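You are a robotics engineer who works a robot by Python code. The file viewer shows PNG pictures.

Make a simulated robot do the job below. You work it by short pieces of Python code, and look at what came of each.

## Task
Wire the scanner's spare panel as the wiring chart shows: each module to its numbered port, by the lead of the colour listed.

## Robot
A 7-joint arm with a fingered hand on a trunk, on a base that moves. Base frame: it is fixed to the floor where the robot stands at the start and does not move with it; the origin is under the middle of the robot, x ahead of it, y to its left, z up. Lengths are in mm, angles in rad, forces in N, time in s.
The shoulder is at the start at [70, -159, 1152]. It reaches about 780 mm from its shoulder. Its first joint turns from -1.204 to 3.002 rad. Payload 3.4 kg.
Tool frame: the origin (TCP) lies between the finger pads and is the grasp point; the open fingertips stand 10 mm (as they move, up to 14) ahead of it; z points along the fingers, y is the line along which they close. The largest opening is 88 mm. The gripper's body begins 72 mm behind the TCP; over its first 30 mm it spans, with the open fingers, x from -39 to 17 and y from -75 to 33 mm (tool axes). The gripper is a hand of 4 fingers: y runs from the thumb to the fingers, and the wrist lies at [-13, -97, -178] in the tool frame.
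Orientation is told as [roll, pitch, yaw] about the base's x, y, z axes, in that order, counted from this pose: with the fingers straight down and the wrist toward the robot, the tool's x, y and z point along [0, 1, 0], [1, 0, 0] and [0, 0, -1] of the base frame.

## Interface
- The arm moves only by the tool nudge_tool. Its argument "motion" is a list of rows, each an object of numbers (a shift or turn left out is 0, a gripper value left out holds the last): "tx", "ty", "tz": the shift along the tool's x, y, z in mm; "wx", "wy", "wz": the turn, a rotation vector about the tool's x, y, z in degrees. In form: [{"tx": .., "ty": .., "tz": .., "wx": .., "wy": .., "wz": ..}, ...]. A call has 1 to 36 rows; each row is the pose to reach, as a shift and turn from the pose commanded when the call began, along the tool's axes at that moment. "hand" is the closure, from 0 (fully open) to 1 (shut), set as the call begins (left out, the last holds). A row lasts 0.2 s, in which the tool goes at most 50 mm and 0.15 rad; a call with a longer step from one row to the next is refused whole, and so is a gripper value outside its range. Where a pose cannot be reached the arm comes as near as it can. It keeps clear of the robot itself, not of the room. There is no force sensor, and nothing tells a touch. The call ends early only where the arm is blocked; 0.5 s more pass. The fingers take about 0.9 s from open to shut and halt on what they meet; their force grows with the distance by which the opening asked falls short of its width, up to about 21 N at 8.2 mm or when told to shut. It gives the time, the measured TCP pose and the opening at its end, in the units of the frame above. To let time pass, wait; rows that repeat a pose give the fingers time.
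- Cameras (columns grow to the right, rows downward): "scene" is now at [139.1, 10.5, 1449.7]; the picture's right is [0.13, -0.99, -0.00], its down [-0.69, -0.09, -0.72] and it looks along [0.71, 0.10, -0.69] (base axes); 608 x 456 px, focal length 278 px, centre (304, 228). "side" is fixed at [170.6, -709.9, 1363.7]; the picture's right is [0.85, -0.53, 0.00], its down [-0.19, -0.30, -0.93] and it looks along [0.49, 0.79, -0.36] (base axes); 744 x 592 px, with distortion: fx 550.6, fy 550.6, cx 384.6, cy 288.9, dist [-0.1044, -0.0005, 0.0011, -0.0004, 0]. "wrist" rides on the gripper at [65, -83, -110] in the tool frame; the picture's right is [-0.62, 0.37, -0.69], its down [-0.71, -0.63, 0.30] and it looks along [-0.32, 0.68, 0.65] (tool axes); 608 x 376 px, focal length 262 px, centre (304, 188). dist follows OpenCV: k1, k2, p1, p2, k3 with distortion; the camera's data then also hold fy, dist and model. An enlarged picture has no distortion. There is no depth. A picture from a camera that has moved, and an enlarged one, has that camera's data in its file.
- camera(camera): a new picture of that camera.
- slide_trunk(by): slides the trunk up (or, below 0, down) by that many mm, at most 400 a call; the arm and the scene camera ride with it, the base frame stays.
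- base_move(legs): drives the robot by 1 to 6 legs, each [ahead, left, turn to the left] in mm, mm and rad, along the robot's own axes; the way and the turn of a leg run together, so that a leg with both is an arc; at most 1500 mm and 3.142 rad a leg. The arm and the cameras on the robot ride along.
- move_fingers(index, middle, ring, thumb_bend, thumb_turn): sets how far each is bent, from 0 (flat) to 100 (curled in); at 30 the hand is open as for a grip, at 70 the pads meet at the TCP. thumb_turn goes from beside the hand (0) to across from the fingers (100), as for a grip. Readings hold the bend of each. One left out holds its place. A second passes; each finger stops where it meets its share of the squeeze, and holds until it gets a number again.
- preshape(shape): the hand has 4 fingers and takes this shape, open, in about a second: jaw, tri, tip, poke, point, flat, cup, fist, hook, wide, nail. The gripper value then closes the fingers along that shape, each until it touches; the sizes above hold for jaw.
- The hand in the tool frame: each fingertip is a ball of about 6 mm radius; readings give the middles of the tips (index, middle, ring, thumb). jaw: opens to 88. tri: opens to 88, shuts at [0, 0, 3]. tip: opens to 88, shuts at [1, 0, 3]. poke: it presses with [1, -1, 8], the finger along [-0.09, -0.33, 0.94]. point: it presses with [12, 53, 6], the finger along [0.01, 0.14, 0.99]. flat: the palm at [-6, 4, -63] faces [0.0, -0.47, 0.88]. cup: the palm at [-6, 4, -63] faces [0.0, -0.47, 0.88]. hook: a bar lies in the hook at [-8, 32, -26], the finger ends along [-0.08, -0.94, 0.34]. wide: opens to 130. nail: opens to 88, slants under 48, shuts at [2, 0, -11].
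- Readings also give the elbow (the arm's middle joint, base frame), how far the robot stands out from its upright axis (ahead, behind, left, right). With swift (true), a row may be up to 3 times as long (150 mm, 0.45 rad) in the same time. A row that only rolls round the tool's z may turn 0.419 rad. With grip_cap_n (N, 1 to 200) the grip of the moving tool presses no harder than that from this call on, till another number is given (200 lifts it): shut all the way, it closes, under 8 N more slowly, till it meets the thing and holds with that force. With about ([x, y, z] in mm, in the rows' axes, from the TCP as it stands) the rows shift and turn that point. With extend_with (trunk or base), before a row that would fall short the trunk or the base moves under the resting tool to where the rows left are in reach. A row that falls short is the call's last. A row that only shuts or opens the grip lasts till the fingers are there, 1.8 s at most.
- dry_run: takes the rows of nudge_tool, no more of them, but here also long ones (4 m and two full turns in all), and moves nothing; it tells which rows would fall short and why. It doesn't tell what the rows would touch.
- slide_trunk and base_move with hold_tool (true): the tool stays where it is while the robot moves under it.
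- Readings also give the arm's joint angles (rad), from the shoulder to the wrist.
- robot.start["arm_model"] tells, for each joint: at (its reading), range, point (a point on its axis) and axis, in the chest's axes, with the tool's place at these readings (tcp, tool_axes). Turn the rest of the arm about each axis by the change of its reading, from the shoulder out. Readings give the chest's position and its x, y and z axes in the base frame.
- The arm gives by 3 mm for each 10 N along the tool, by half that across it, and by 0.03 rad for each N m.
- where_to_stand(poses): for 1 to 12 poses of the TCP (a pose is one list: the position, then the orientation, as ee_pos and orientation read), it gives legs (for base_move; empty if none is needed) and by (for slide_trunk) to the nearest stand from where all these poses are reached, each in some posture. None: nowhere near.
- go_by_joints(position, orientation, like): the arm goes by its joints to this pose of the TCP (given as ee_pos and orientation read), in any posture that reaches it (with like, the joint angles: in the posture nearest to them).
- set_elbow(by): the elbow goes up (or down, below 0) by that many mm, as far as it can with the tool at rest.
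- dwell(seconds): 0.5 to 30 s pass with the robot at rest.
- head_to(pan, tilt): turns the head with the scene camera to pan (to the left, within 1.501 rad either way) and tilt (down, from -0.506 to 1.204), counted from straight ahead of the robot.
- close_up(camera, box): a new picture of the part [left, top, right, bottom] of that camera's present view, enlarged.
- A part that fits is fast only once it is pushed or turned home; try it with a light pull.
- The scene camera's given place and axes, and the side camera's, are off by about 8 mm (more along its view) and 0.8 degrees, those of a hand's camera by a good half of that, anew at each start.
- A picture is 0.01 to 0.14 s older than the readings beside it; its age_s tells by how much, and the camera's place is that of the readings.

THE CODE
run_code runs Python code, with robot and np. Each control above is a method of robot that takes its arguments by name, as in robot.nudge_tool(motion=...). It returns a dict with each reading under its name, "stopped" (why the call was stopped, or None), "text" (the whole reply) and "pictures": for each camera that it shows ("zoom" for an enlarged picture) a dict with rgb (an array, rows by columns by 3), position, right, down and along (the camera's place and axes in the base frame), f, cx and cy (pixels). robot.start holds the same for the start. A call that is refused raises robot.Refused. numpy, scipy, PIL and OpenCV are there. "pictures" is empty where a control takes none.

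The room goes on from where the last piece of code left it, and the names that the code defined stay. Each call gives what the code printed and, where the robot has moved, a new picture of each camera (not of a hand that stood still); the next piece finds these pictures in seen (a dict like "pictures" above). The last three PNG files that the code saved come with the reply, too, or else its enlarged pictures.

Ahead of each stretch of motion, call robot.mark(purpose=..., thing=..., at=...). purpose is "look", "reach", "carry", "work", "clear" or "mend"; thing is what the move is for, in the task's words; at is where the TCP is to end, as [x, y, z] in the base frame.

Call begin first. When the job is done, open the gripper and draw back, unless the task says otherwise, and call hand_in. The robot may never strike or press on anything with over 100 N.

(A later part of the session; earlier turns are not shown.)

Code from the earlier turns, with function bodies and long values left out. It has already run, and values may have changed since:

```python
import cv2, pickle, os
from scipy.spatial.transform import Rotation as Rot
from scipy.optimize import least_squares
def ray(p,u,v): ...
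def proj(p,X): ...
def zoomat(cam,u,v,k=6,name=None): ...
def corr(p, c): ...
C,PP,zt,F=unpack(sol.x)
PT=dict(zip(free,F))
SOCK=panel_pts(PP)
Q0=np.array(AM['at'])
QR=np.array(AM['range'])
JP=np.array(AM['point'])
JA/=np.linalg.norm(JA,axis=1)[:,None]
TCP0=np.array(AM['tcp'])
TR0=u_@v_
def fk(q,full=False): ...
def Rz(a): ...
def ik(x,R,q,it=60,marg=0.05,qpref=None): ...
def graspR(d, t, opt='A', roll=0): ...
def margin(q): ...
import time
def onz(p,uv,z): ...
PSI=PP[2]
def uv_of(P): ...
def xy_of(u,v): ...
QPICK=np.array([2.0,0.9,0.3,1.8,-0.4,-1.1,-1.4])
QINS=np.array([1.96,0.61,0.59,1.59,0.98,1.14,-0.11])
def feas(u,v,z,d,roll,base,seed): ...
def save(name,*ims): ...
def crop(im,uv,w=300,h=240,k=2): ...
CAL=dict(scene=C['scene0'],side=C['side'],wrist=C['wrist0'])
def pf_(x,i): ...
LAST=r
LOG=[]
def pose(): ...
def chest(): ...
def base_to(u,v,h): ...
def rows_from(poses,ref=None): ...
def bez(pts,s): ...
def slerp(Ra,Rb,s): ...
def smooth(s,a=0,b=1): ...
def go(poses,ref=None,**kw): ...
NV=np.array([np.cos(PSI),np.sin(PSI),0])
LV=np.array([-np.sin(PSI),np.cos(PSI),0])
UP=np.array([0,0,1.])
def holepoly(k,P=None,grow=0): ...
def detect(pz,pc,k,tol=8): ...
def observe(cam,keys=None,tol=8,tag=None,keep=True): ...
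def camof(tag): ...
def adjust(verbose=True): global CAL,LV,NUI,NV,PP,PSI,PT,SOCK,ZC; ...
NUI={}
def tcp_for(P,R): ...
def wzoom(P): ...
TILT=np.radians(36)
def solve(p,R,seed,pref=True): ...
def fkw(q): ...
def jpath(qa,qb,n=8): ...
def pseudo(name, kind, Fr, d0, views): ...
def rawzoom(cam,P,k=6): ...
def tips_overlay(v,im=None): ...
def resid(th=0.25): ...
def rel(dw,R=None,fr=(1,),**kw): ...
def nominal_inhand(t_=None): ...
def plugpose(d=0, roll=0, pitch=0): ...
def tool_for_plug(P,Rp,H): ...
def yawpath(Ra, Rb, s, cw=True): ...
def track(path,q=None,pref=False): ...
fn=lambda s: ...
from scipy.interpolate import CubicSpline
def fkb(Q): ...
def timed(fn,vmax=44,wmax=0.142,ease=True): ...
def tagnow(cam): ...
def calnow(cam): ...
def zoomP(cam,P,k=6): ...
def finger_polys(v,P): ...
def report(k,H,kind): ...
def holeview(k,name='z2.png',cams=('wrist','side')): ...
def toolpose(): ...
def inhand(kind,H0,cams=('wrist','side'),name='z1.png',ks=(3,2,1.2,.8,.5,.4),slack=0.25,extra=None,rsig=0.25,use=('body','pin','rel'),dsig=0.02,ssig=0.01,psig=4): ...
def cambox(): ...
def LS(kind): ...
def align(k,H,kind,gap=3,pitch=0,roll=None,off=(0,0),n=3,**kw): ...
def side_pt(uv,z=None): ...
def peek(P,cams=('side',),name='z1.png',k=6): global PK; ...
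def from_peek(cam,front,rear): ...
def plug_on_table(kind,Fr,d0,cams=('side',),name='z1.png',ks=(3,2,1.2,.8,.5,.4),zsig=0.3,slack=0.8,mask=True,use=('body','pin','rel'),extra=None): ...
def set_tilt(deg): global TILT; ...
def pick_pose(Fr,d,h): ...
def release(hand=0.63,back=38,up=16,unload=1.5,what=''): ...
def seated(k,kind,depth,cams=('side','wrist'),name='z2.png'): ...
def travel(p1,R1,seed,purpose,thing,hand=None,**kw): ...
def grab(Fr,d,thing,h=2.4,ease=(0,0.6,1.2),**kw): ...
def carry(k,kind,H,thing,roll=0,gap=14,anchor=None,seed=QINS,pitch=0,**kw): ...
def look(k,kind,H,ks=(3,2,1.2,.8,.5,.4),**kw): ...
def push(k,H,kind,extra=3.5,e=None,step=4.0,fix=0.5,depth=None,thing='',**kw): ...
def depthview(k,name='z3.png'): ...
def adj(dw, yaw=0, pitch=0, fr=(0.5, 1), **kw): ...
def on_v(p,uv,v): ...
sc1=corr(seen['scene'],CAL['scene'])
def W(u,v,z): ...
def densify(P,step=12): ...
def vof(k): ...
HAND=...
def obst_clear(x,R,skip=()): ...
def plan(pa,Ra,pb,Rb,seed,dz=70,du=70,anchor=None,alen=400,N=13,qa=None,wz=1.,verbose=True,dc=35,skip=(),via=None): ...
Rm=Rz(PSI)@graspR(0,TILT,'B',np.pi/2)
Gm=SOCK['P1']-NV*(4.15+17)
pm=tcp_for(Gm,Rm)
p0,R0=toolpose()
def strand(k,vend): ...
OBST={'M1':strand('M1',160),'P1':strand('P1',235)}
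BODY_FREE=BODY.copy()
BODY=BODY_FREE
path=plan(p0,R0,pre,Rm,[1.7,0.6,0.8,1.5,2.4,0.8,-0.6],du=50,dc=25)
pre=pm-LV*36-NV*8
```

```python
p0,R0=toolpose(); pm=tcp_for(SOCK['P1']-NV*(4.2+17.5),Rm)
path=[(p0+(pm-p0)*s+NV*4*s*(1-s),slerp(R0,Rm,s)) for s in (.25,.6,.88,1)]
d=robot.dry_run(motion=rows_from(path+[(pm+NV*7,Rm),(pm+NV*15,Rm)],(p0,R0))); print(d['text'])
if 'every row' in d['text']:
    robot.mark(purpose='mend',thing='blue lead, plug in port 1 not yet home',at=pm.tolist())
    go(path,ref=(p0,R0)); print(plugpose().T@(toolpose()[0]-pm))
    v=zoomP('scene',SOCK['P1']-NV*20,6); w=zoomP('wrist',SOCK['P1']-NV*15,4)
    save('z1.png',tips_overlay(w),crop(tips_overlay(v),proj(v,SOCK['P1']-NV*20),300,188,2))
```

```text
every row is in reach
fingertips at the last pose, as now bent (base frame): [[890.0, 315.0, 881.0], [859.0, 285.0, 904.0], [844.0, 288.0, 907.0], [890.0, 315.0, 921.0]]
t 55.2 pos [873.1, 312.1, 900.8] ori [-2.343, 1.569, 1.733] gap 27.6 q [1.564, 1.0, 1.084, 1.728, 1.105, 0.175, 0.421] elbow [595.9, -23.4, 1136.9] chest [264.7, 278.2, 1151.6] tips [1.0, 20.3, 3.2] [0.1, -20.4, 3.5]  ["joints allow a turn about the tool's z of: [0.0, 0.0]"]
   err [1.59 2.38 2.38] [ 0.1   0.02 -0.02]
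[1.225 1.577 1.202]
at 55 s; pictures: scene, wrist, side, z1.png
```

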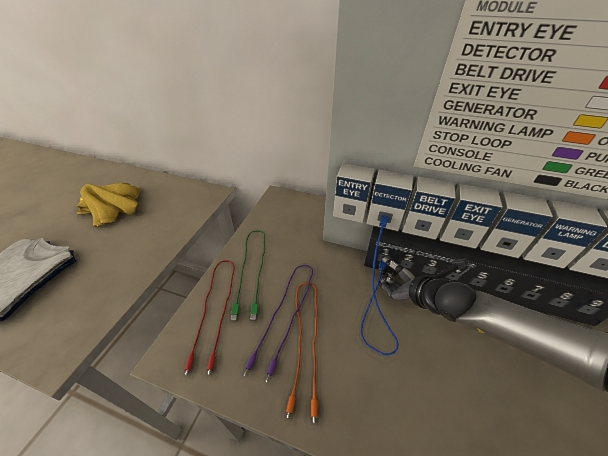

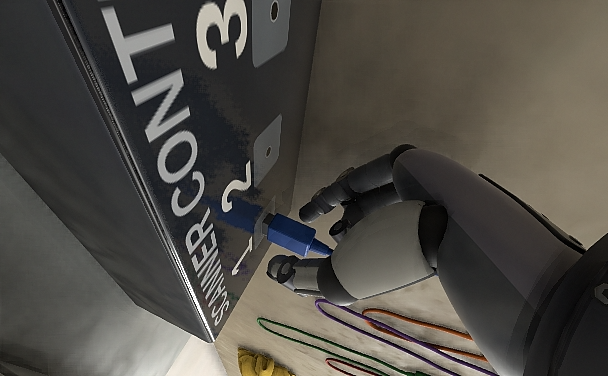

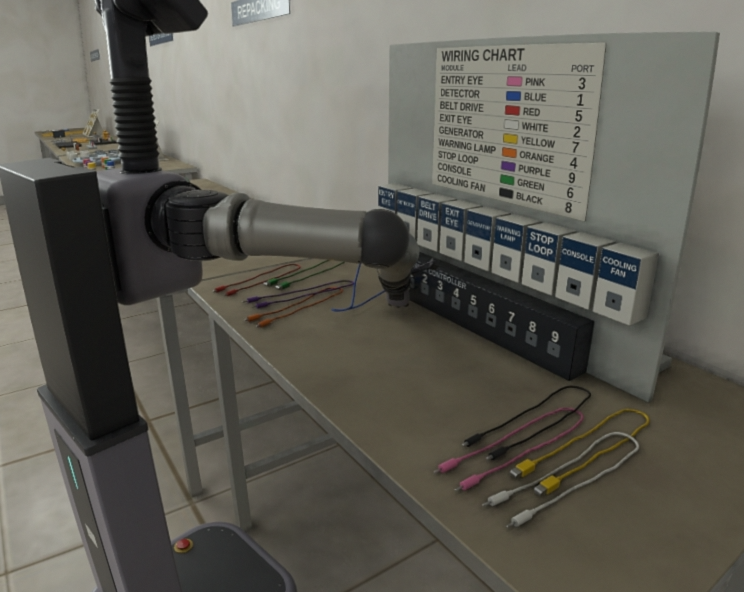

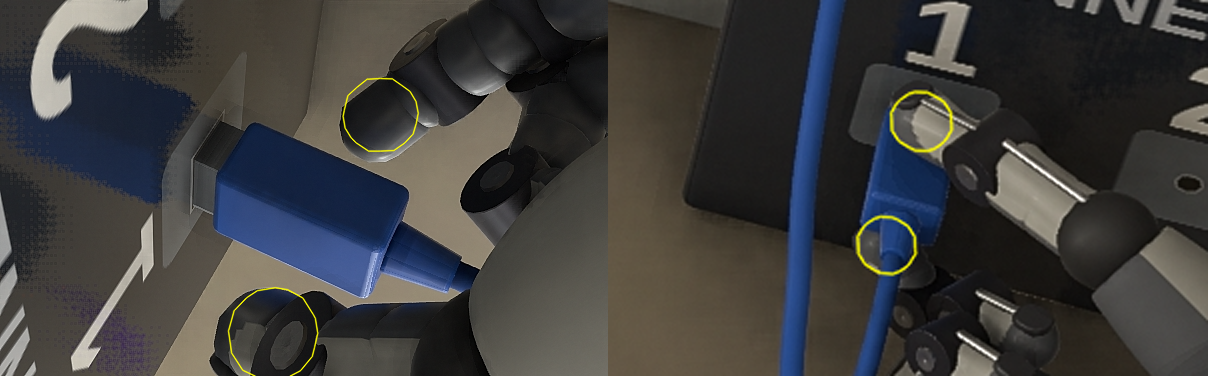

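```python
adj([0,0,-1.4],fr=(1,1),hand=1.0)
robot.mark(purpose='mend',thing='blue lead, pressing the plug home in port 1',at=(pm+NV*5).tolist())
adj([14,0.5,0],fr=(0.3,0.6,0.85,1))
v=zoomP('scene',SOCK['P1']-NV*20,6); w=zoomat('wrist',275,228,6)
save('z1.png',w['rgb'],crop(v['rgb'],proj(v,SOCK['P1']-NV*20),200,125,3))
```

```text
t 56.2 pos [872.9, 310.2, 899.0] ori [-2.697, 1.568, 1.377] gap 8.3 q [1.557, 1.002, 1.089, 1.726, 1.096, 0.173, 0.424] elbow [598.7, -27.5, 1137.9] chest [264.5, 278.1, 1151.6] tips [0.1, 10.6, 4.0] [0.3, -10.5, 3.5]  ["joints allow a turn about the tool's z of: [0.0, 0.0]"]
   went [-1.48 -1.52 -2.28]
t 57.5 pos [877.9, 311.2, 899.2] ori [-1.545, 1.565, 2.534] gap 8.4 q [1.642, 0.948, 0.967, 1.679, 1.237, 0.108, 0.349] elbow [603.5, -13.5, 1150.1] chest [259.5, 277.4, 1152.4] tips [1.0, 9.6, 3.0] [-2.9, -7.9, 1.9]  ["joints allow a turn about the tool's z of: [0.0, 0.0]"]
   went [ 5.95 -0.57  1.46]
at 58 s; pictures: scene, wrist, side, z1.png
```

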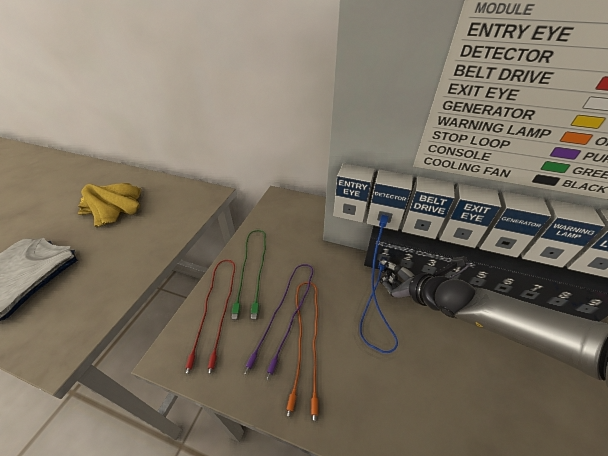

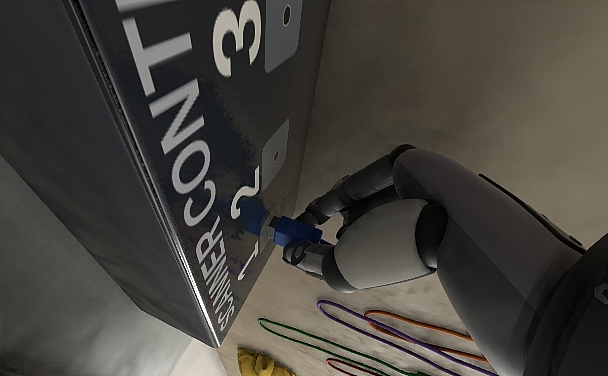

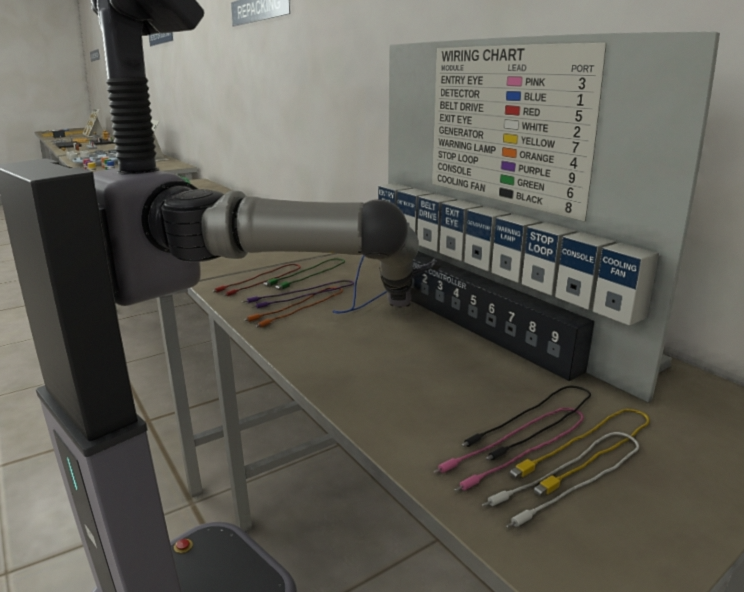

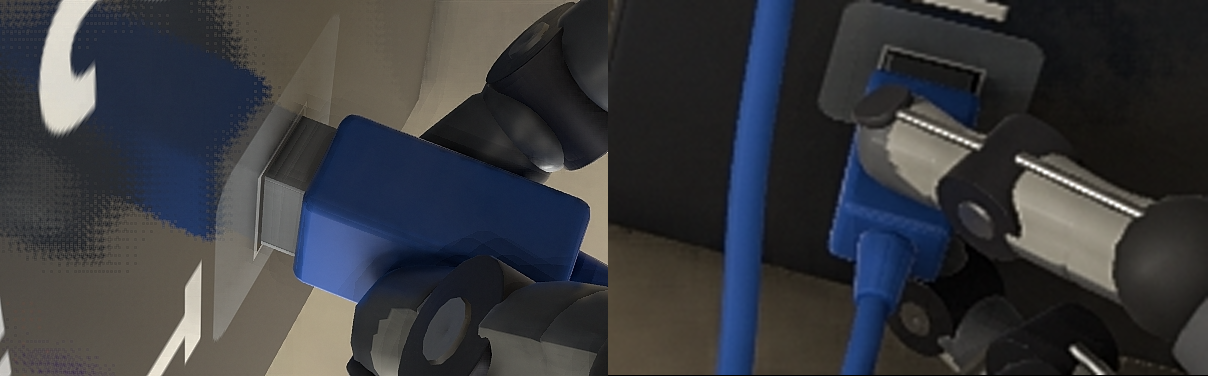

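```python
g=observe('wrist',tol=5); g=observe('scene',tol=5); adjust(False); print(NUI.get(tagnow('wrist')),NUI.get(tagnow('scene')))
p,R=toolpose(); Hm=(R.T@(SOCK['P1']-NV*4.2-p),R.T@plugpose())
Hm=inhand('usb',Hm,cams=('wrist','scene'),ks=(2.5,1.5,1,.6,.4),use=('body','rel'),slack=0.5,ssig=.003); report('P1',Hm,'usb')
print('camera box',((cambox()-SOCK['P1'])@NV).max())
```

```text
wrist57.5 saw ['P2', 'P3']
scene57.5 saw ['M0', 'P2', 'M2', 'P3', 'M3', 'M4', 'P5', 'M5', 'P6', 'P7', 'P8', 'P9']
[ 0.718 -0.156  0.421  0.     0.001  0.   ] [-0.062  0.036  0.034 -0.     0.     0.   ]
inhand [ 9.49 -0.28 11.66] roll,pitch,yaw [-89.8  -4.5   1.8] index,thumb in plug [-12.7  -1.6  -9. ] [-15.2   0.1   8.7] slack [-0.14 -0.22] sd [0.16 0.22 0.29] [0.6 0.3 0.3] rms 0.48 121 dims [25.86 14.85 11.57 12.98 11.81  8.08]
tip from socket (in,left,up) [8.84 0.13 0.39] face [-4.06  0.45 -0.43] yaw left -1.4 pitch up 3.6 roll 0.4
camera box -19.29747281882979
at 58 s; pictures: z1.png
```

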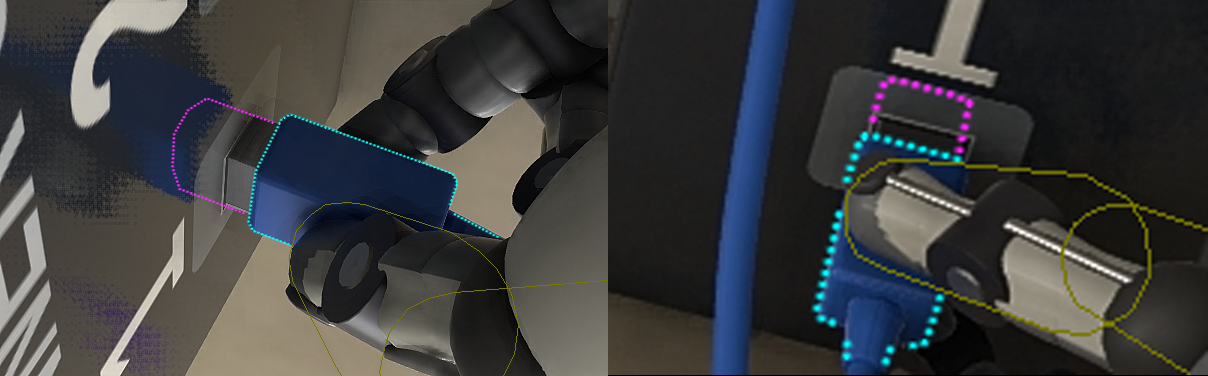

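```python
adj([2.5,-0.4,1.8],fr=(0.5,1))
v=zoomP('scene',SOCK['P1']-NV*20,6); w=zoomat('wrist',275,228,6)
save('z3.png',w['rgb'],crop(v['rgb'],proj(v,SOCK['P1']-NV*20),200,125,3))
g=observe('wrist',tol=5); g=observe('scene',tol=5); adjust(False)
Hm=inhand('usb',Hm,cams=('wrist','scene'),ks=(2.5,1.5,1,.6,.4),use=('body','rel'),slack=0.5,ssig=.003); e=report('P1',Hm,'usb')
```

```text
t 58.3 pos [881.7, 312.0, 901.5] ori [-1.385, 1.566, 2.695] gap 8.4 q [1.676, 0.929, 0.923, 1.665, 1.283, 0.086, 0.328] elbow [605.0, -11.4, 1155.7] chest [261.3, 277.2, 1150.8] tips [1.0, 9.6, 3.0] [-3.3, -7.3, 2.2]  ["joints allow a turn about the tool's z of: [0.0, 0.0]"]
   went [3.58 1.24 0.14]
wrist58.3 saw ['P2', 'P3']
scene58.3 saw ['M0', 'P2', 'M2', 'P3', 'M3', 'M4', 'P5', 'M5', 'P6', 'P7', 'P8', 'P9']
inhand [ 8.97  0.03 11.25] roll,pitch,yaw [-90.6  -4.4   1.7] index,thumb in plug [-12.   -1.4  -8.8] [-14.7   0.4   8.4] slack [-0.18 -0.05] sd [0.16 0.22 0.29] [0.6 0.3 0.3] rms 0.51 115 dims [25.84 14.84 11.56 12.97 11.8   8.07]
tip from socket (in,left,up) [12.76  0.04  0.5 ] face [-0.14  0.38 -0.31] yaw left -1.5 pitch up 3.6 roll -0.5
at 59 s; pictures: scene, wrist, side, z3.png, z1.png
```

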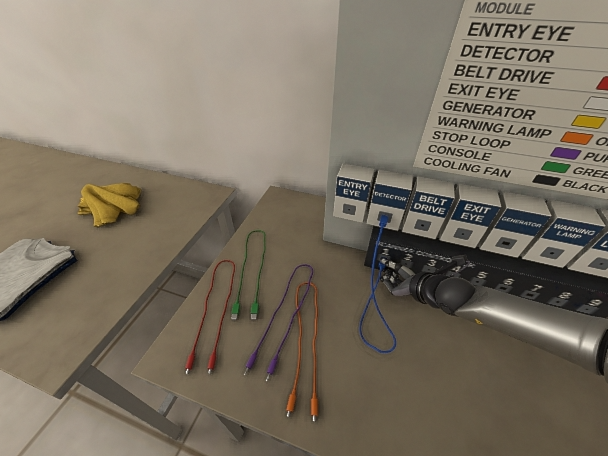

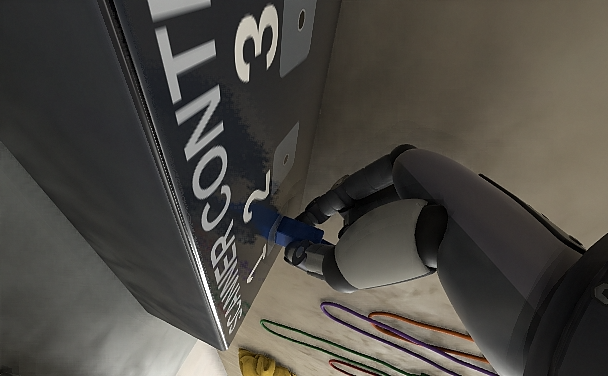

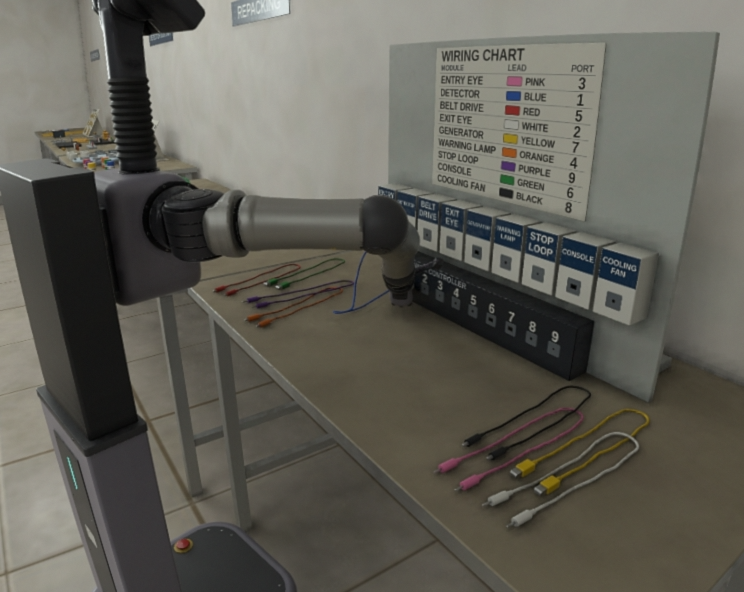

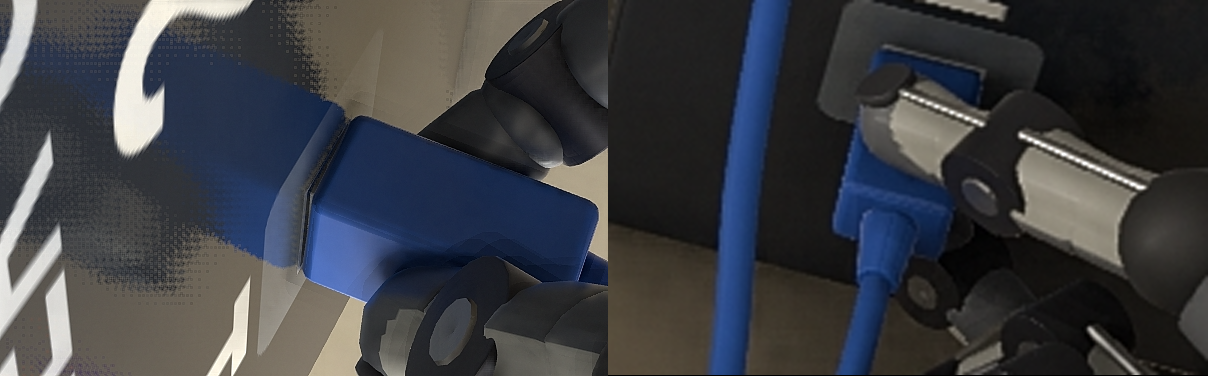

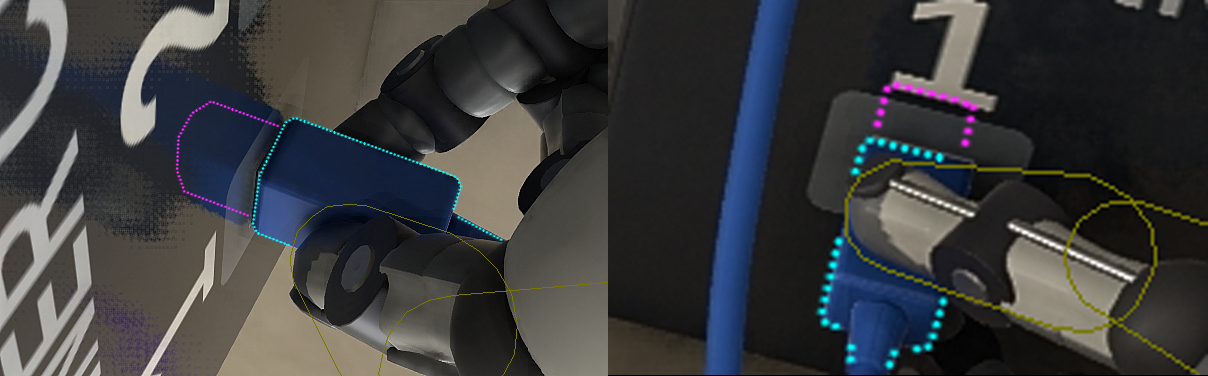

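```python
robot.mark(purpose='work',thing='blue lead in port 1, light pull',at=(toolpose()[0]-NV*3).tolist())
adj([-11,0,-0.5],fr=(0.45,0.8,1))
w=zoomat('wrist',275,228,6); 
release(what='blue lead, plugged into port 1',back=14,up=45,unload=1.5,hand=0.68)
save('z3.png',w['rgb']); seated('P1','usb',13,cams=('scene','wrist'))
```

```text
t 60.5 pos [878.9, 312.2, 900.8] ori [-1.868, 1.567, 2.206] gap 7.8 q [1.595, 0.977, 1.044, 1.702, 1.154, 0.15, 0.398] elbow [601.5, -22.3, 1141.8] chest [264.5, 276.3, 1152.1] tips [1.0, 9.6, 3.0] [-2.3, -7.3, 2.3]  ["joints allow a turn about the tool's z of: [0.0, 0.0]"]
   went [-1.88  0.   -0.35]
t 62.0 pos [867.6, 267.0, 901.6] ori [-2.583, 1.569, 1.49] gap 28.5 q [1.88, 1.0, 0.648, 1.758, 1.342, -0.033, 0.283] elbow [590.3, -28.9, 1180.7] chest [264.5, 277.8, 1151.4] tips [0.1, 20.4, 3.9] [-0.3, -21.1, 2.3]  ["joints allow a turn about the tool's z of: [0.0, 0.0]"]
   err [-0.46  2.89  3.41] [ 0.01 -0.16  0.07]
seated P1 depth 11.68 gap 1.25 pitch,yaw [-2.3 -1.2] slack [-0.47 -0.85 -2.06  1.66] rms 0.74 118
at 62 s; pictures: scene, wrist, side, z3.png, z2.png
```

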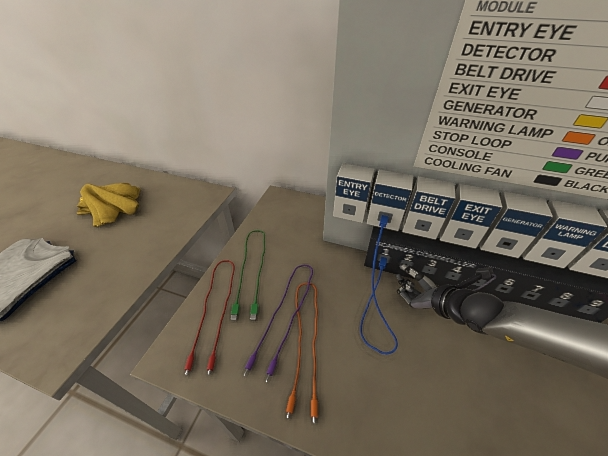

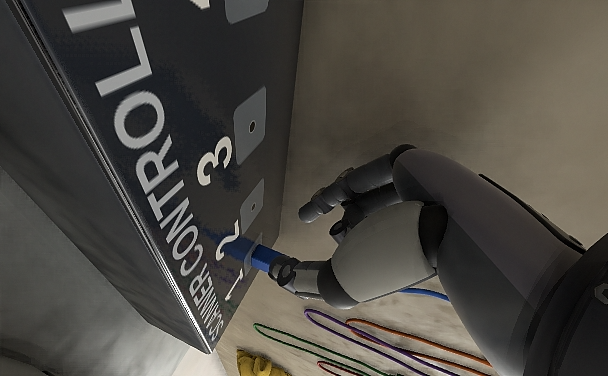

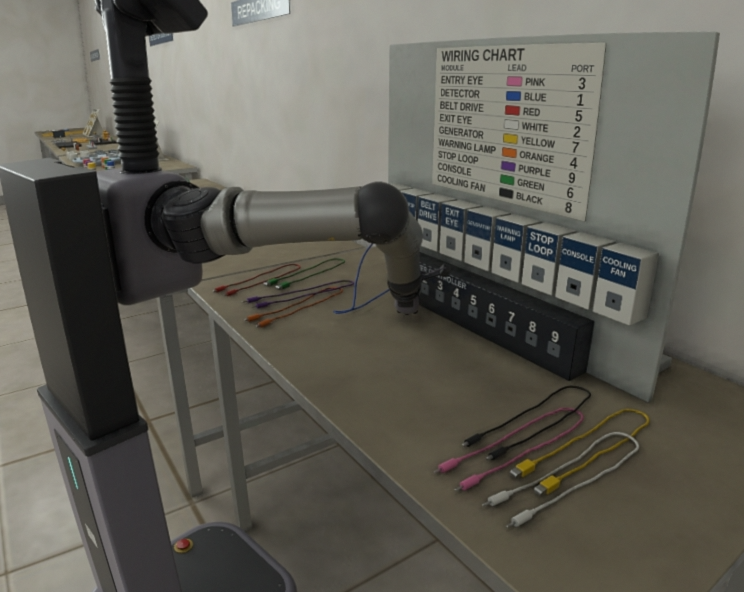

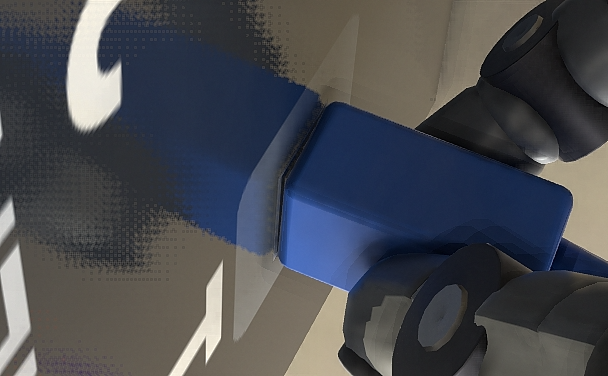

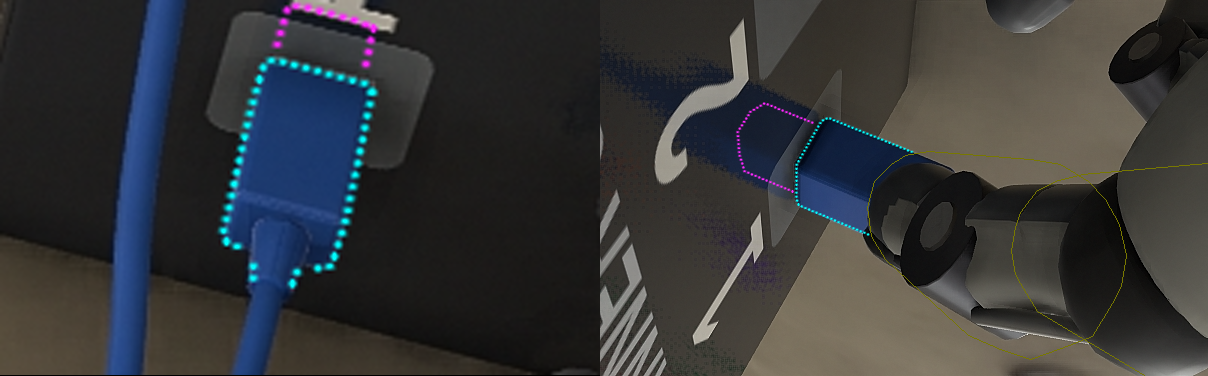

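```python
def topview(cam,P,size=120,res=5,z=None,name=None):
    v=zoomP(cam,P,min(6,max(1.5,6*130/size*0.9))); n=int(size*res); z=ZC-3.5 if z is None else z
    gu,gv=np.meshgrid((np.arange(n)-n/2)/res,(np.arange(n)-n/2)/res,indexing='ij')
    X=np.r_[P[:2],z]-gu.reshape(-1,1)*NV-gv.reshape(-1,1)*LV; uv=proj(v,X)-.5
    im=cv2.remap(v['rgb'],uv[:,0].reshape(n,n).astype(np.float32),uv[:,1].reshape(n,n).astype(np.float32),cv2.INTER_CUBIC)
    u0,v0=uv_of(P); st=20 if size<250 else 50
    for a_ in np.arange(np.ceil((u0-size/2)/st)*st,u0+size/2,st): y=int(n/2-(a_-u0)*res); cv2.line(im,(0,y),(8,y),(255,255,255),1); cv2.putText(im,'%d'%a_,(10,y+4),0,.4,(255,255,255),1)
    for a_ in np.arange(np.ceil((v0-size/2)/st)*st,v0+size/2,st): x=int(n/2-(a_-v0)*res); cv2.line(im,(x,0),(x,8),(255,255,255),1); cv2.putText(im,'%d'%a_,(x-14,22),0,.4,(255,255,255),1)
    if name: save(name,im)
    return im
dv=np.array([np.cos(-3.072),np.sin(-3.072),0])
FA,dA_=plug_on_table('fat',PT['t_blackA']-9*dv,-3.072,name='z1.png'); FB,dB_=plug_on_table('fat',PT['t_blackB']-9*dv,-3.072,name='z2.png')
topview('side',(FA+FB)/2,160,4,name='z3.png');
```

```text
plug [ 640.97 -207.03  855.29] uv [-286. -288.] deg -173.3 scale 0.001 slack [] sd [0.29 0.3  0.3  0.  ] rms 0.54 80
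plug [ 650.76 -250.69  855.29] uv [-279. -332.] deg -176.3 scale 0.001 slack [] sd [0.3  0.28 0.3  0.  ] rms 0.54 82
at 62 s; pictures: z1.png, z2.png, z3.png
```

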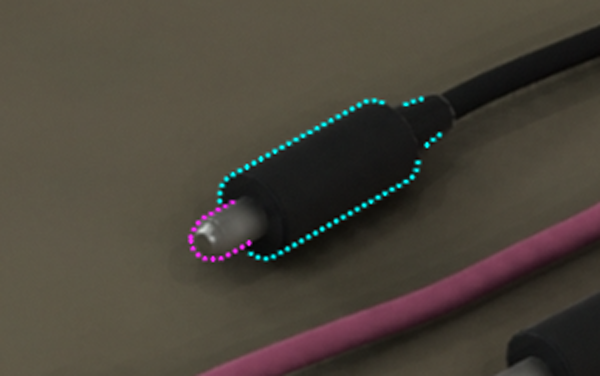

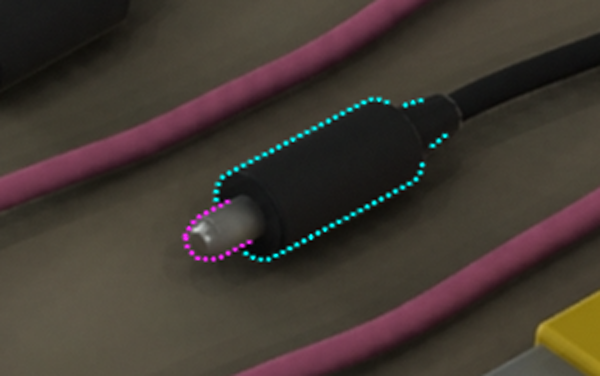

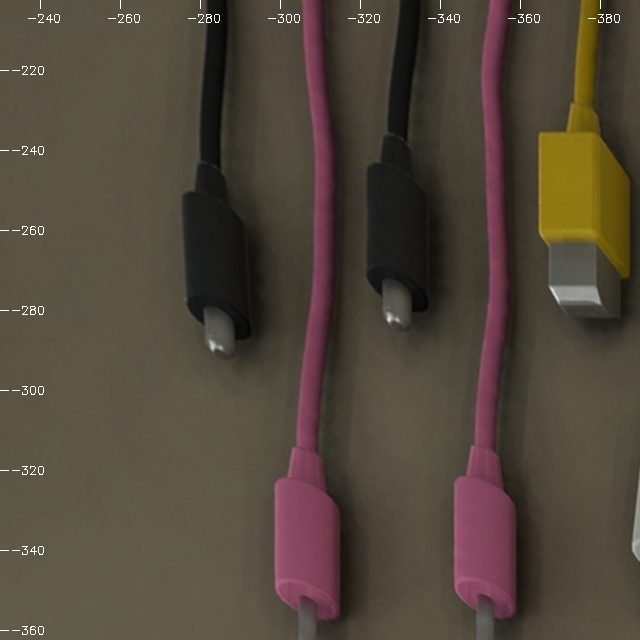

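```python
def via_base(p,R,u,v,h):
    # the pose to take now so that the base move brings the tool to p,R
    c,A=chest(); h0=np.arctan2(A[1,0],A[0,0]); T=Rz(h0-(PSI+h)); c1=np.r_[xy_of(u,v),c[2]]
    return c+T@(np.array(p)-c1),T@R
OBST={'M1':strand('M1',165),'P1':strand('P1',235)}
set_tilt(42); Fr,dA=FA,dA_
p1,R1=pick_pose(Fr,dA,70); pv,Rv=via_base(p1,R1,-630,30,0.22); print(uv_of(pv))
p0,R0=toolpose()
for sd_ in (QPICK,):
    path=plan(p0,R0,pv,Rv,sd_); print(robot.dry_run(motion=rows_from(path[:36],(p0,R0)))['text'])
```

```text
[-275.726 -104.316]
rows 28 cost 37.7 q end [ 2.38  1.17  0.01  1.32 -0.42 -1.7  -1.58] min margin 0.19 min clear z 22 u 23 lead 29
   0 [-39. 169.] 908.0 dir [0.99 0.11 0.01] clear z 22 u 23 lead 35 
   4 [-137.  157.] 991.0 dir [0.92 0.25 0.3 ] clear z 97 u 122 lead 41 
   8 [-138.  144.] 972.0 dir [0.61 0.48 0.63] clear z 71 u 123 lead 49 
   12 [-155.  122.] 963.0 dir [0.12 0.71 0.7 ] clear z 71 u 116 lead 61 
   16 [-190.   74.] 955.0 dir [-0.39  0.75  0.53] clear z 75 u 121 lead 99 
   20 [-228.    9.] 950.0 dir [-0.8   0.54  0.25] clear z 77 u 121 lead 160 
   24 [-262.  -72.] 937.0 dir [-1.    0.09  0.03] clear z 71 u 97 lead 229 
   27 [-276. -104.] 927.0 dir [-1.  -0.1  0. ] clear z 62 u 94 lead 252 
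would fall short: row 28 (row 28: joint 6, 7 at its end (1 is at the shoulder); short by 2.0 mm and 0.506 rad; another posture of the arm reaches the last pose; with extend_with the robot looks for a place from which the rows are in reach)
fingertips at the last pose, as now bent (base frame): [[637.0, -4.0, 926.0], [674.0, -23.0, 954.0], [689.0, -24.0, 950.0], [643.0, -44.0, 927.0]]
at 62 s; pictures: scene, wrist, side
```

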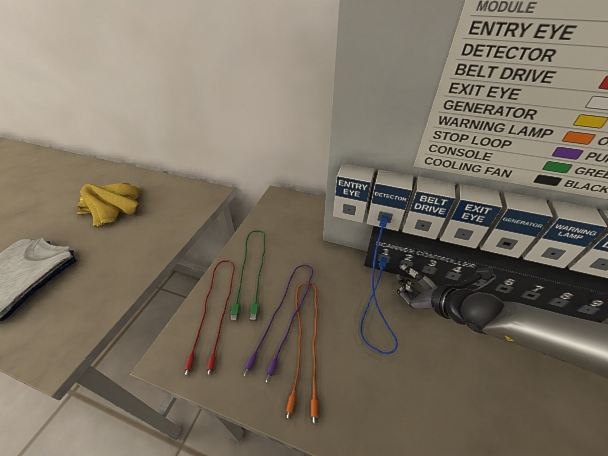

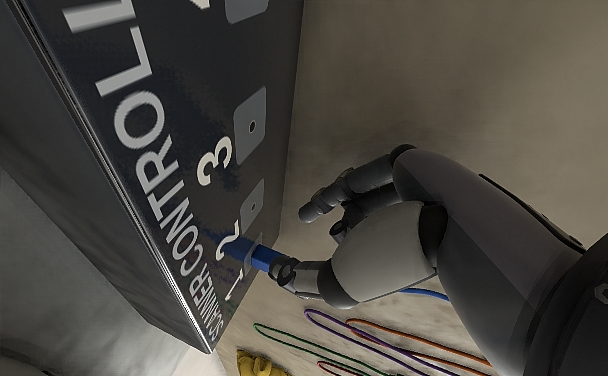

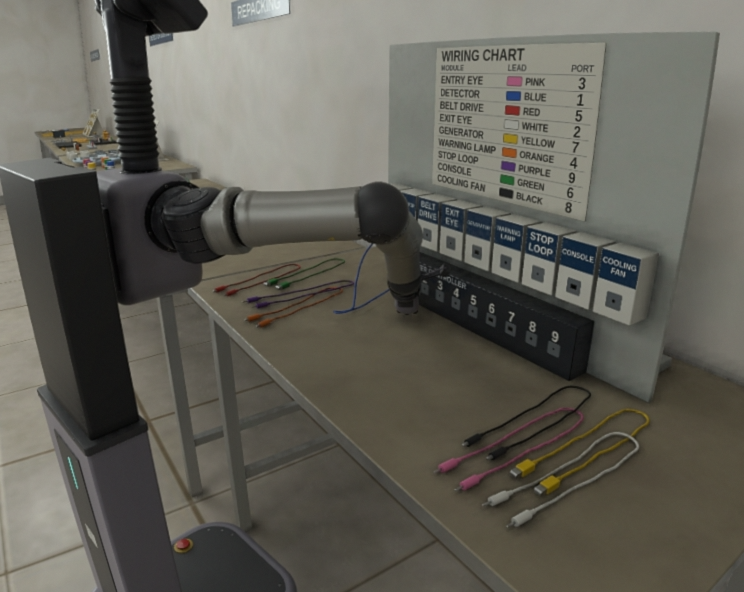

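```python
def jac(q):
    p,Rt,P,A=fk(q,True); return np.r_[np.cross(A,p-P).T/300,A.T],p,Rt
def dls_line(qa,qb,Wt=np.ones(7),n=30):
    xa,Ra=fk(qa); xb,Rb=fk(qb); q=qa.copy()
    for s in np.linspace(0,1,n+1)[1:]:
        x=xa+(xb-xa)*s; R=slerp(Ra,Rb,s)
        for _ in range(3):
            J,p,Rt=jac(q); e=np.r_[(x-p)/300,Rot.from_matrix(R@Rt.T).as_rotvec()]; JW=J/Wt; q=q+JW.T@np.linalg.solve(JW@J.T+1e-5*np.eye(6),e)
    return q
QL=[np.array(l['joint angles']) for l in LOG]
for i in range(1,len(QL)):
    dq=QL[i]-QL[i-1]
    if np.abs(dq).max()>0.08 and np.abs(dq).max()<0.6:
        q=dls_line(QL[i-1],QL[i]); print(LOG[i]['t'],'moved',dq.round(2),'miss',(q-QL[i]).round(3))
```

```text
10.2 moved [-0.11  0.05  0.09 -0.07 -0.    0.02 -0.01] miss [-0.004 -0.004 -0.004  0.     0.007 -0.002 -0.004]
21.1 moved [-0.05  0.01  0.   -0.1   0.03  0.02 -0.12] miss [ 0. -0. -0. -0.  0. -0. -0.]
22.7 moved [-0.03 -0.    0.   -0.08  0.01  0.01 -0.06] miss [ 0.    -0.001 -0.001 -0.     0.001 -0.001 -0.   ]
26.5 moved [0.12 0.01 0.03 0.22 0.01 0.02 0.12] miss [ 0.001 -0.003 -0.003 -0.     0.003 -0.003 -0.   ]
32.1 moved [-0.09  0.02  0.04 -0.05 -0.01 -0.04  0.01] miss [-0.001 -0.001 -0.001 -0.     0.002 -0.001 -0.001]
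40.8 moved [-0.01  0.03  0.   -0.03 -0.03 -0.03 -0.18] miss [ 0.001 -0.001 -0.001 -0.     0.001 -0.001 -0.   ]
44.1 moved [-0.05 -0.02 -0.01 -0.11  0.02  0.03 -0.04] miss [ 0.001 -0.001 -0.001 -0.     0.001 -0.001 -0.   ]
49.7 moved [0.15 0.01 0.03 0.17 0.06 0.03 0.04] miss [-0.011  0.015  0.02   0.    -0.021  0.017  0.005]
55.2 moved [-0.21 -0.04  0.29 -0.03 -0.21  0.14  0.17] miss [ 0. -0. -0.  0. -0. -0.  0.]
57.5 moved [ 0.08 -0.05 -0.12 -0.05  0.14 -0.06 -0.08] miss [-0.002  0.001  0.002 -0.     0.002  0.001 -0.004]
60.5 moved [-0.08  0.05  0.12  0.04 -0.13  0.06  0.07] miss [ 0. -0. -0.  0. -0. -0.  0.]
62.0 moved [ 0.28  0.02 -0.4   0.06  0.19 -0.18 -0.12] miss [ 0.002 -0.001 -0.003 -0.     0.011 -0.001 -0.01 ]
at 62 s; pictures: none, as the robot has not moved
```

```python
def fkb2(Q):
    n=len(Q); R=np.tile(np.eye(3),(n,1,1)); t_=np.zeros((n,3)); P=[];Ax=[]
    for i in range(7):
        p=R@JP[i]+t_; a=R@JA[i]; P.append(p); Ax.append(a)
        Ri=Rot.from_rotvec(a*(Q[:,i]-Q0[i])[:,None]).as_matrix(); R=Ri@R; t_=np.einsum('nij,nj->ni',Ri,t_-p)+p
    x=R@TCP0+t_; P=np.stack(P,1); Ax=np.stack(Ax,1); J=np.concatenate([np.cross(Ax,x[:,None]-P)/300,Ax],2).transpose(0,2,1)
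    nv=np.linalg.svd(J)[2][:,-1]
    c,A=CH; return c+x@A.T,A@R@TR0,c+P@A.T,nv
def emulate(path,q=None,p0=None):
    q=np.array(LAST['joint angles']) if q is None else q.copy(); c,A=CH; Q=[]; xa,Ra=fk(q)
    for p,R in path:
        xb,Rb=A.T@(p-c),A.T@R
        for s in (.25,.5,.75,1,1):
            J,x,Rt=jac(q); e=np.r_[(xa+(xb-xa)*s-x)/300,Rot.from_matrix(slerp(Ra,Rb,s)@Rt.T).as_rotvec()]; q=q+J.T@np.linalg.solve(J@J.T+1e-5*np.eye(6),e)
        xa,Ra=xb,Rb; Q.append(q)
    return np.array(Q)
from scipy.spatial import cKDTree
def plan(pa,Ra,pb,Rb,seed,dz=70,du=70,anchor=None,alen=400,N=13,qa=None,wz=1.,verbose=True,dc=35,skip=(),via=None,wq=0.5,base=None):
    global CH
    CH=chest() if base is None else base; c_,A_=CH
    qa=np.array(LAST['joint angles']) if qa is None else qa
    qa,_=ik(A_.T@(pa-c_),A_.T@Ra,qa); qb,e=ik(A_.T@(pb-c_),A_.T@Rb,np.array(seed,float),qpref=1)
    if e>2e-3: print('END OUT OF REACH',e)
    S=np.linspace(0,1,N); S2=np.linspace(0,1,41); B=CubicSpline(S,np.eye(N),bc_type='natural')(S2)
    O=[v for k,v in OBST.items() if k not in skip]; tree=cKDTree(np.concatenate(O)) if O else None
    def clear(x,R):
        X=x[:,None]+np.einsum('nij,kj->nki',R,BODY[:,:3]); Y=x[:,None]+np.einsum('nij,kj->nki',R,HAND[:,:3])
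        c=tree.query(Y.reshape(-1,3))[0].reshape(Y.shape[:2])-HAND[:,3]-3 if tree else np.full(Y.shape[:2],999.)
        return X[...,2]-BODY[:,3]-(ZC-6),-((X-np.r_[PP[:2],0])@NV)-BODY[:,3],c
    za,ua,ca=clear(pa[None],Ra[None]); zb,ub,cb=clear(pb[None],Rb[None])
    def rs(v,wn):
        Q=B@np.r_[qa[None],v.reshape(-1,7)]; x,R,P,nv=fkb2(Q); z,u,c=clear(x,R); dQ=np.diff(Q,axis=0)
        da=np.linalg.norm((x-pa)[:,:2],axis=1)[:,None]; db=np.linalg.norm((x-pb)[:,:2],axis=1)[:,None]
        Da=np.linalg.norm(x-pa,axis=1)[:,None]; Db=np.linalg.norm(x-pb,axis=1)[:,None]
        ra=np.linalg.norm(Q-Q[0],axis=1)[:,None]; rb=np.linalg.norm(Q-Q[-1],axis=1)[:,None]
        zmin=np.minimum(dz,np.minimum(za-1+da*(2.5 if za.min()<30 else .35)+ra*(60 if za.min()<30 else 0),zb-1+db*(2.5 if zb.min()<30 else .35)+rb*(60 if zb.min()<30 else 0)))
        la=np.linalg.norm((x-pa)@np.c_[LV,UP],axis=1)[:,None]; lb=np.linalg.norm((x-pb)@np.c_[LV,UP],axis=1)[:,None]
        umin=np.minimum(du,np.minimum(ua-1+la*1.2+ra*40,ub-1+lb*1.2+rb*40))
        cmin=np.minimum(dc,np.minimum(ca-1+Da*.3,cb-1+Db*.3))
        w=Rot.from_matrix(R[1:]@R[:-1].transpose(0,2,1)).as_rotvec()
        nn=(nv[1:]*(nv[1:]*dQ).sum(1)[:,None]+nv[:-1]*(nv[:-1]*dQ).sum(1)[:,None])/2
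        r=[dQ.ravel()*3,np.diff(Q,2,axis=0).ravel()*25,np.diff(x,axis=0).ravel()*.03,np.diff(x,2,axis=0).ravel()*.16,w.ravel()*5,nn.ravel()*wn,
           np.maximum(zmin-z,0).ravel()*.15,np.maximum(umin-u,0).ravel()*.15,np.maximum(cmin-c,0).ravel()*.1,np.maximum(np.minimum(0.3,np.minimum(qa-QR[:,0],QR[:,1]-qa))-np.minimum(Q-QR[:,0],QR[:,1]-Q),0).ravel()*4,
           (x[-1]-pb)*2,Rot.from_matrix(R[-1]@Rb.T).as_rotvec()*300,np.maximum(x[:,2]-max(pa[2],pb[2],ZC+dz)-45,0)*.02*wz,(Q[-1]-qb)*wq]
        if anchor is not None: r.append(np.maximum(np.linalg.norm(x-anchor,axis=1)-np.maximum(alen,np.linalg.norm(pa-anchor)+2-da[:,0]*.5),0)*.3)
        if via is not None:
            for s_,P_,w_ in via: r.append((x[int(s_*40)]-P_)*w_)
        return np.concatenate(r)
    v0=(qa+(qb-qa)*S[1:,None]).ravel(); s=least_squares(rs,v0,max_nfev=12,args=(15,)); s=least_squares(rs,s.x,max_nfev=30,args=(120,))
    cs=CubicSpline(S,np.r_[qa[None],s.x.reshape(-1,7)],bc_type='natural')
    S3=np.linspace(0,1,201); x,R,P,_=fkb2(cs(S3))
    ea=Rot.from_matrix(Ra@R[0].T).as_rotvec(); eb=Rot.from_matrix(Rb@R[-1].T).as_rotvec(); xa,xb=pa-x[0],pb-x[-1]
    def fn(s_):
        x,R,_,_=fkb2(cs([s_])); return x[0]+xa*(1-s_)+xb*s_,Rot.from_rotvec(ea*(1-s_)+eb*s_).as_matrix()@R[0]
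    path=timed(fn); z,u,c=clear(np.array([p for p,_ in path]),np.array([R for _,R in path])); plan.clear=(z.min(1),u.min(1),c.min(1)); plan.cost=s.cost
    plan.q=cs(S3); plan.em=emulate(path,qa)
    if verbose:
        print('rows',len(path),'cost %.1f'%s.cost,'q end',cs(1).round(2),'emulated',plan.em[-1].round(2),'min margin %.2f'%min(margin(q) for q in plan.em),'min clear z %.0f u %.0f lead %.0f'%(z.min(),u.min(),c.min()))
        if verbose>0.5:
          for i in list(range(0,len(path)-1,max(1,len(path)//6)))+[len(path)-1]:
            p,R=path[i]; print('  ',i,uv_of(p).round(),p[2].round(),'dir',(R@nominal_inhand()[1][:,0]).round(2),'clear z %.0f u %.0f lead %.0f'%(z[i].min(),u[i].min(),c[i].min()),'' if anchor is None else 'cable %.0f'%np.linalg.norm(p-anchor))
    return path
t0=time.time()
for sd_ in (QPICK,[1.6,1.26,1.02,1.83,2.35,1.3,2.01]):
    path=plan(p0,R0,pv,Rv,sd_); print(robot.dry_run(motion=rows_from(path[:36],(p0,R0)))['text'].split('\n')[0],time.time()-t0)
```

```text
rows 28 cost 43.8 q end [ 2.35  1.29  0.19  1.32 -0.55 -1.76 -1.48] emulated [ 2.33  1.31  0.24  1.32 -0.58 -1.77 -1.46] min margin 0.23 min clear z 23 u 23 lead 29
   0 [-39. 170.] 909.0 dir [0.99 0.11 0.  ] clear z 23 u 23 lead 35 
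   4 [-129.  153.] 982.0 dir [0.93 0.33 0.19] clear z 100 u 114 lead 45 
   8 [-126.  142.] 969.0 dir [0.62 0.58 0.52] clear z 79 u 112 lead 49 
   12 [-138.  119.] 958.0 dir [0.13 0.76 0.64] clear z 70 u 100 lead 67 
   16 [-170.   72.] 952.0 dir [-0.4   0.77  0.5 ] clear z 73 u 104 lead 99 
   20 [-212.    7.] 948.0 dir [-0.81  0.55  0.23] clear z 76 u 109 lead 157 
   24 [-257.  -72.] 937.0 dir [-1.    0.09  0.02] clear z 71 u 93 lead 228 
   27 [-276. -104.] 927.0 dir [-1.  -0.1 -0. ] clear z 62 u 94 lead 252 
would fall short: row 28 (row 28: joint 6, 7 at its end (1 is at the shoulder); short by 2.0 mm and 0.506 rad; another posture of the arm reaches the last pose; with extend_with the robot looks for a place from which the rows are in reach) 13.461001634597778
rows 27 cost 38.7 q end [2.29 1.34 0.31 1.32 2.53 1.78 1.7 ] emulated [2.29 1.34 0.31 1.32 2.53 1.78 1.7 ] min margin 0.22 min clear z 24 u 23 lead 24
   0 [-39. 169.] 908.0 dir [ 1.    0.09 -0.02] clear z 24 u 23 lead 35 
   4 [-152.  140.] 976.0 dir [ 0.93 -0.09 -0.36] clear z 112 u 129 lead 50 
   8 [-198.   78.] 976.0 dir [ 0.62 -0.37 -0.7 ] clear z 111 u 156 lead 116 
   12 [-220.   28.] 966.0 dir [ 0.14 -0.58 -0.8 ] clear z 100 u 148 lead 160 
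   16 [-235.  -15.] 954.0 dir [-0.38 -0.63 -0.68] clear z 88 u 112 lead 185 
   20 [-250.  -56.] 943.0 dir [-0.79 -0.47 -0.39] clear z 77 u 89 lead 209 
   24 [-271.  -97.] 930.0 dir [-0.99 -0.16 -0.06] clear z 64 u 90 lead 244 
   26 [-276. -104.] 927.0 dir [-1.  -0.1  0. ] clear z 62 u 94 lead 252 
every row is in reach 23.143529415130615
at 62 s; pictures: scene, wrist, side
```

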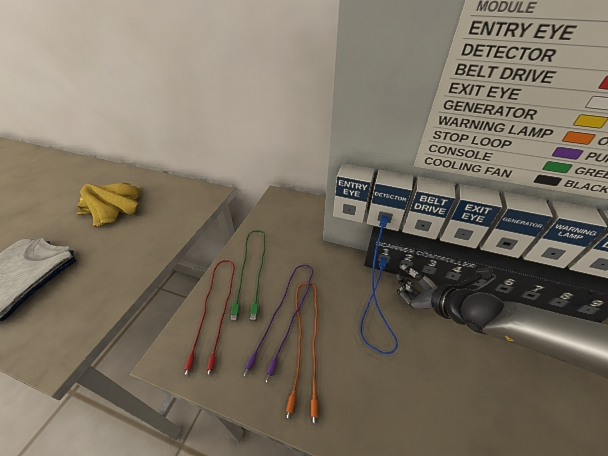

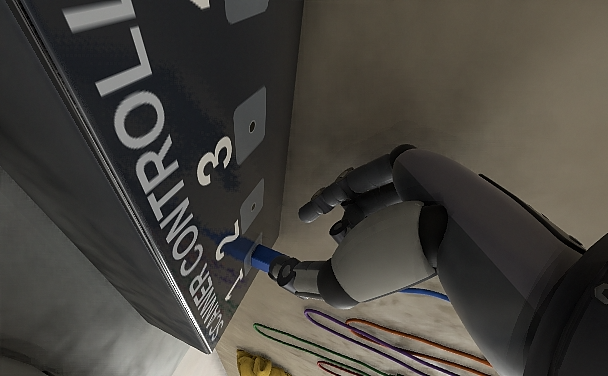

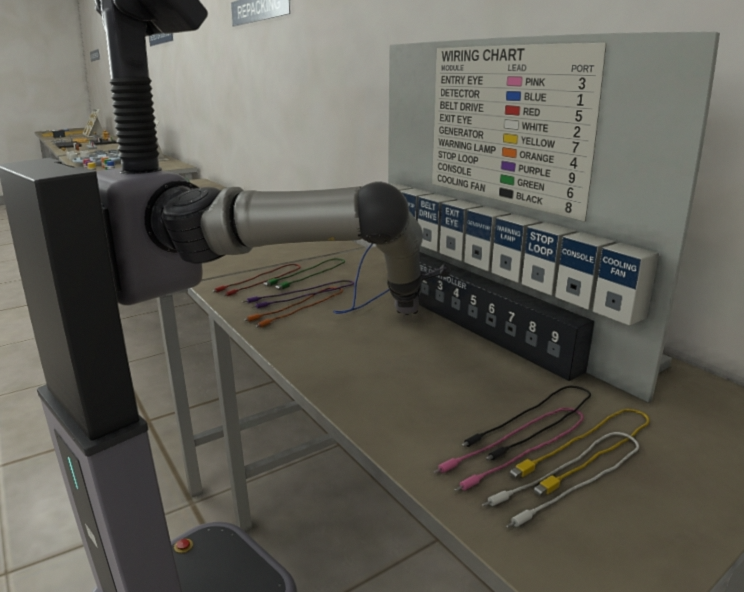

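```python
def rows_from(poses,ref=None):
    p0,R0=ref or pose(); out=[]; prev=np.zeros(3)
    for p,R in poses:
        s=R0.T@(p-p0); w=Rot.from_matrix(R0.T@R).as_rotvec(); n=np.linalg.norm(w)
        if n>1e-6:
            w2=w*(1-2*np.pi/n)
            if np.linalg.norm(w2-prev)<np.linalg.norm(w-prev): w=w2
        prev=w; w=np.degrees(w)
        out.append(dict(tx=float(s[0]),ty=float(s[1]),tz=float(s[2]),wx=float(w[0]),wy=float(w[1]),wz=float(w[2])))
    return out
path=plan(p0,R0,pv,Rv,QPICK,verbose=0.1); rw=rows_from(path,(p0,R0)); print([round(np.linalg.norm([r_['wx'],r_['wy'],r_['wz']]),1) for r_ in rw[-4:]]); print(robot.dry_run(motion=rw)['text'].split('\n')[0])
for bv,bh in ((30,.22),(30,0.1),(0,0.1),(-20,0.1),(0,0)):
    base=(-630,bv,bh,1152); t=TILT
    print(bv,bh,[round(feas(u_,v_,z_,d_,r_,base,s_)[0],2) for u_,v_,z_,d_,r_,s_ in ((-270,-288,860,183,0,QPICK),(-20,-162,900,0,0,QINS),(-20,-320,1031,0,0,QINS),(-340,-310,860,180,0,QPICK),(-20,108,900,0,45,QINS),(-20,162,900,0,60,QINS),(-330,-395,860,175,0,QPICK),(-255,-385,860,180,0,QPICK),(-20,80,1031,0,0,QINS))])
```

```text
rows 28 cost 43.8 q end [ 2.35  1.29  0.19  1.32 -0.55 -1.76 -1.48] emulated [ 2.33  1.31  0.24  1.32 -0.58 -1.77 -1.46] min margin 0.23 min clear z 23 u 23 lead 29
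[np.float64(171.6), np.float64(176.2), np.float64(178.9), np.float64(180.1)]
every row is in reach
30 0.22 [np.float64(0.41), np.float64(0.72), np.float64(0.6), np.float64(0.57), np.float64(0.84), np.float64(0.82), np.float64(0.26), -1, np.float64(0.45)]
30 0.1 [np.float64(0.4), np.float64(0.78), np.float64(0.69), np.float64(0.5), np.float64(0.69), np.float64(0.66), np.float64(0.26), -1, np.float64(0.33)]
0 0.1 [np.float64(0.47), np.float64(0.76), np.float64(0.67), np.float64(0.57), np.float64(0.6), np.float64(0.57), np.float64(0.36), np.float64(0.13), np.float64(0.25)]
-20 0.1 [np.float64(0.51), np.float64(0.74), np.float64(0.67), np.float64(0.61), np.float64(0.54), np.float64(0.51), np.float64(0.41), np.float64(0.22), np.float64(0.19)]
0 0 [np.float64(0.44), np.float64(0.69), np.float64(0.73), np.float64(0.56), np.float64(0.48), np.float64(0.44), np.float64(0.35), np.float64(0.08), np.float64(0.14)]
at 62 s; pictures: scene, wrist, side
```

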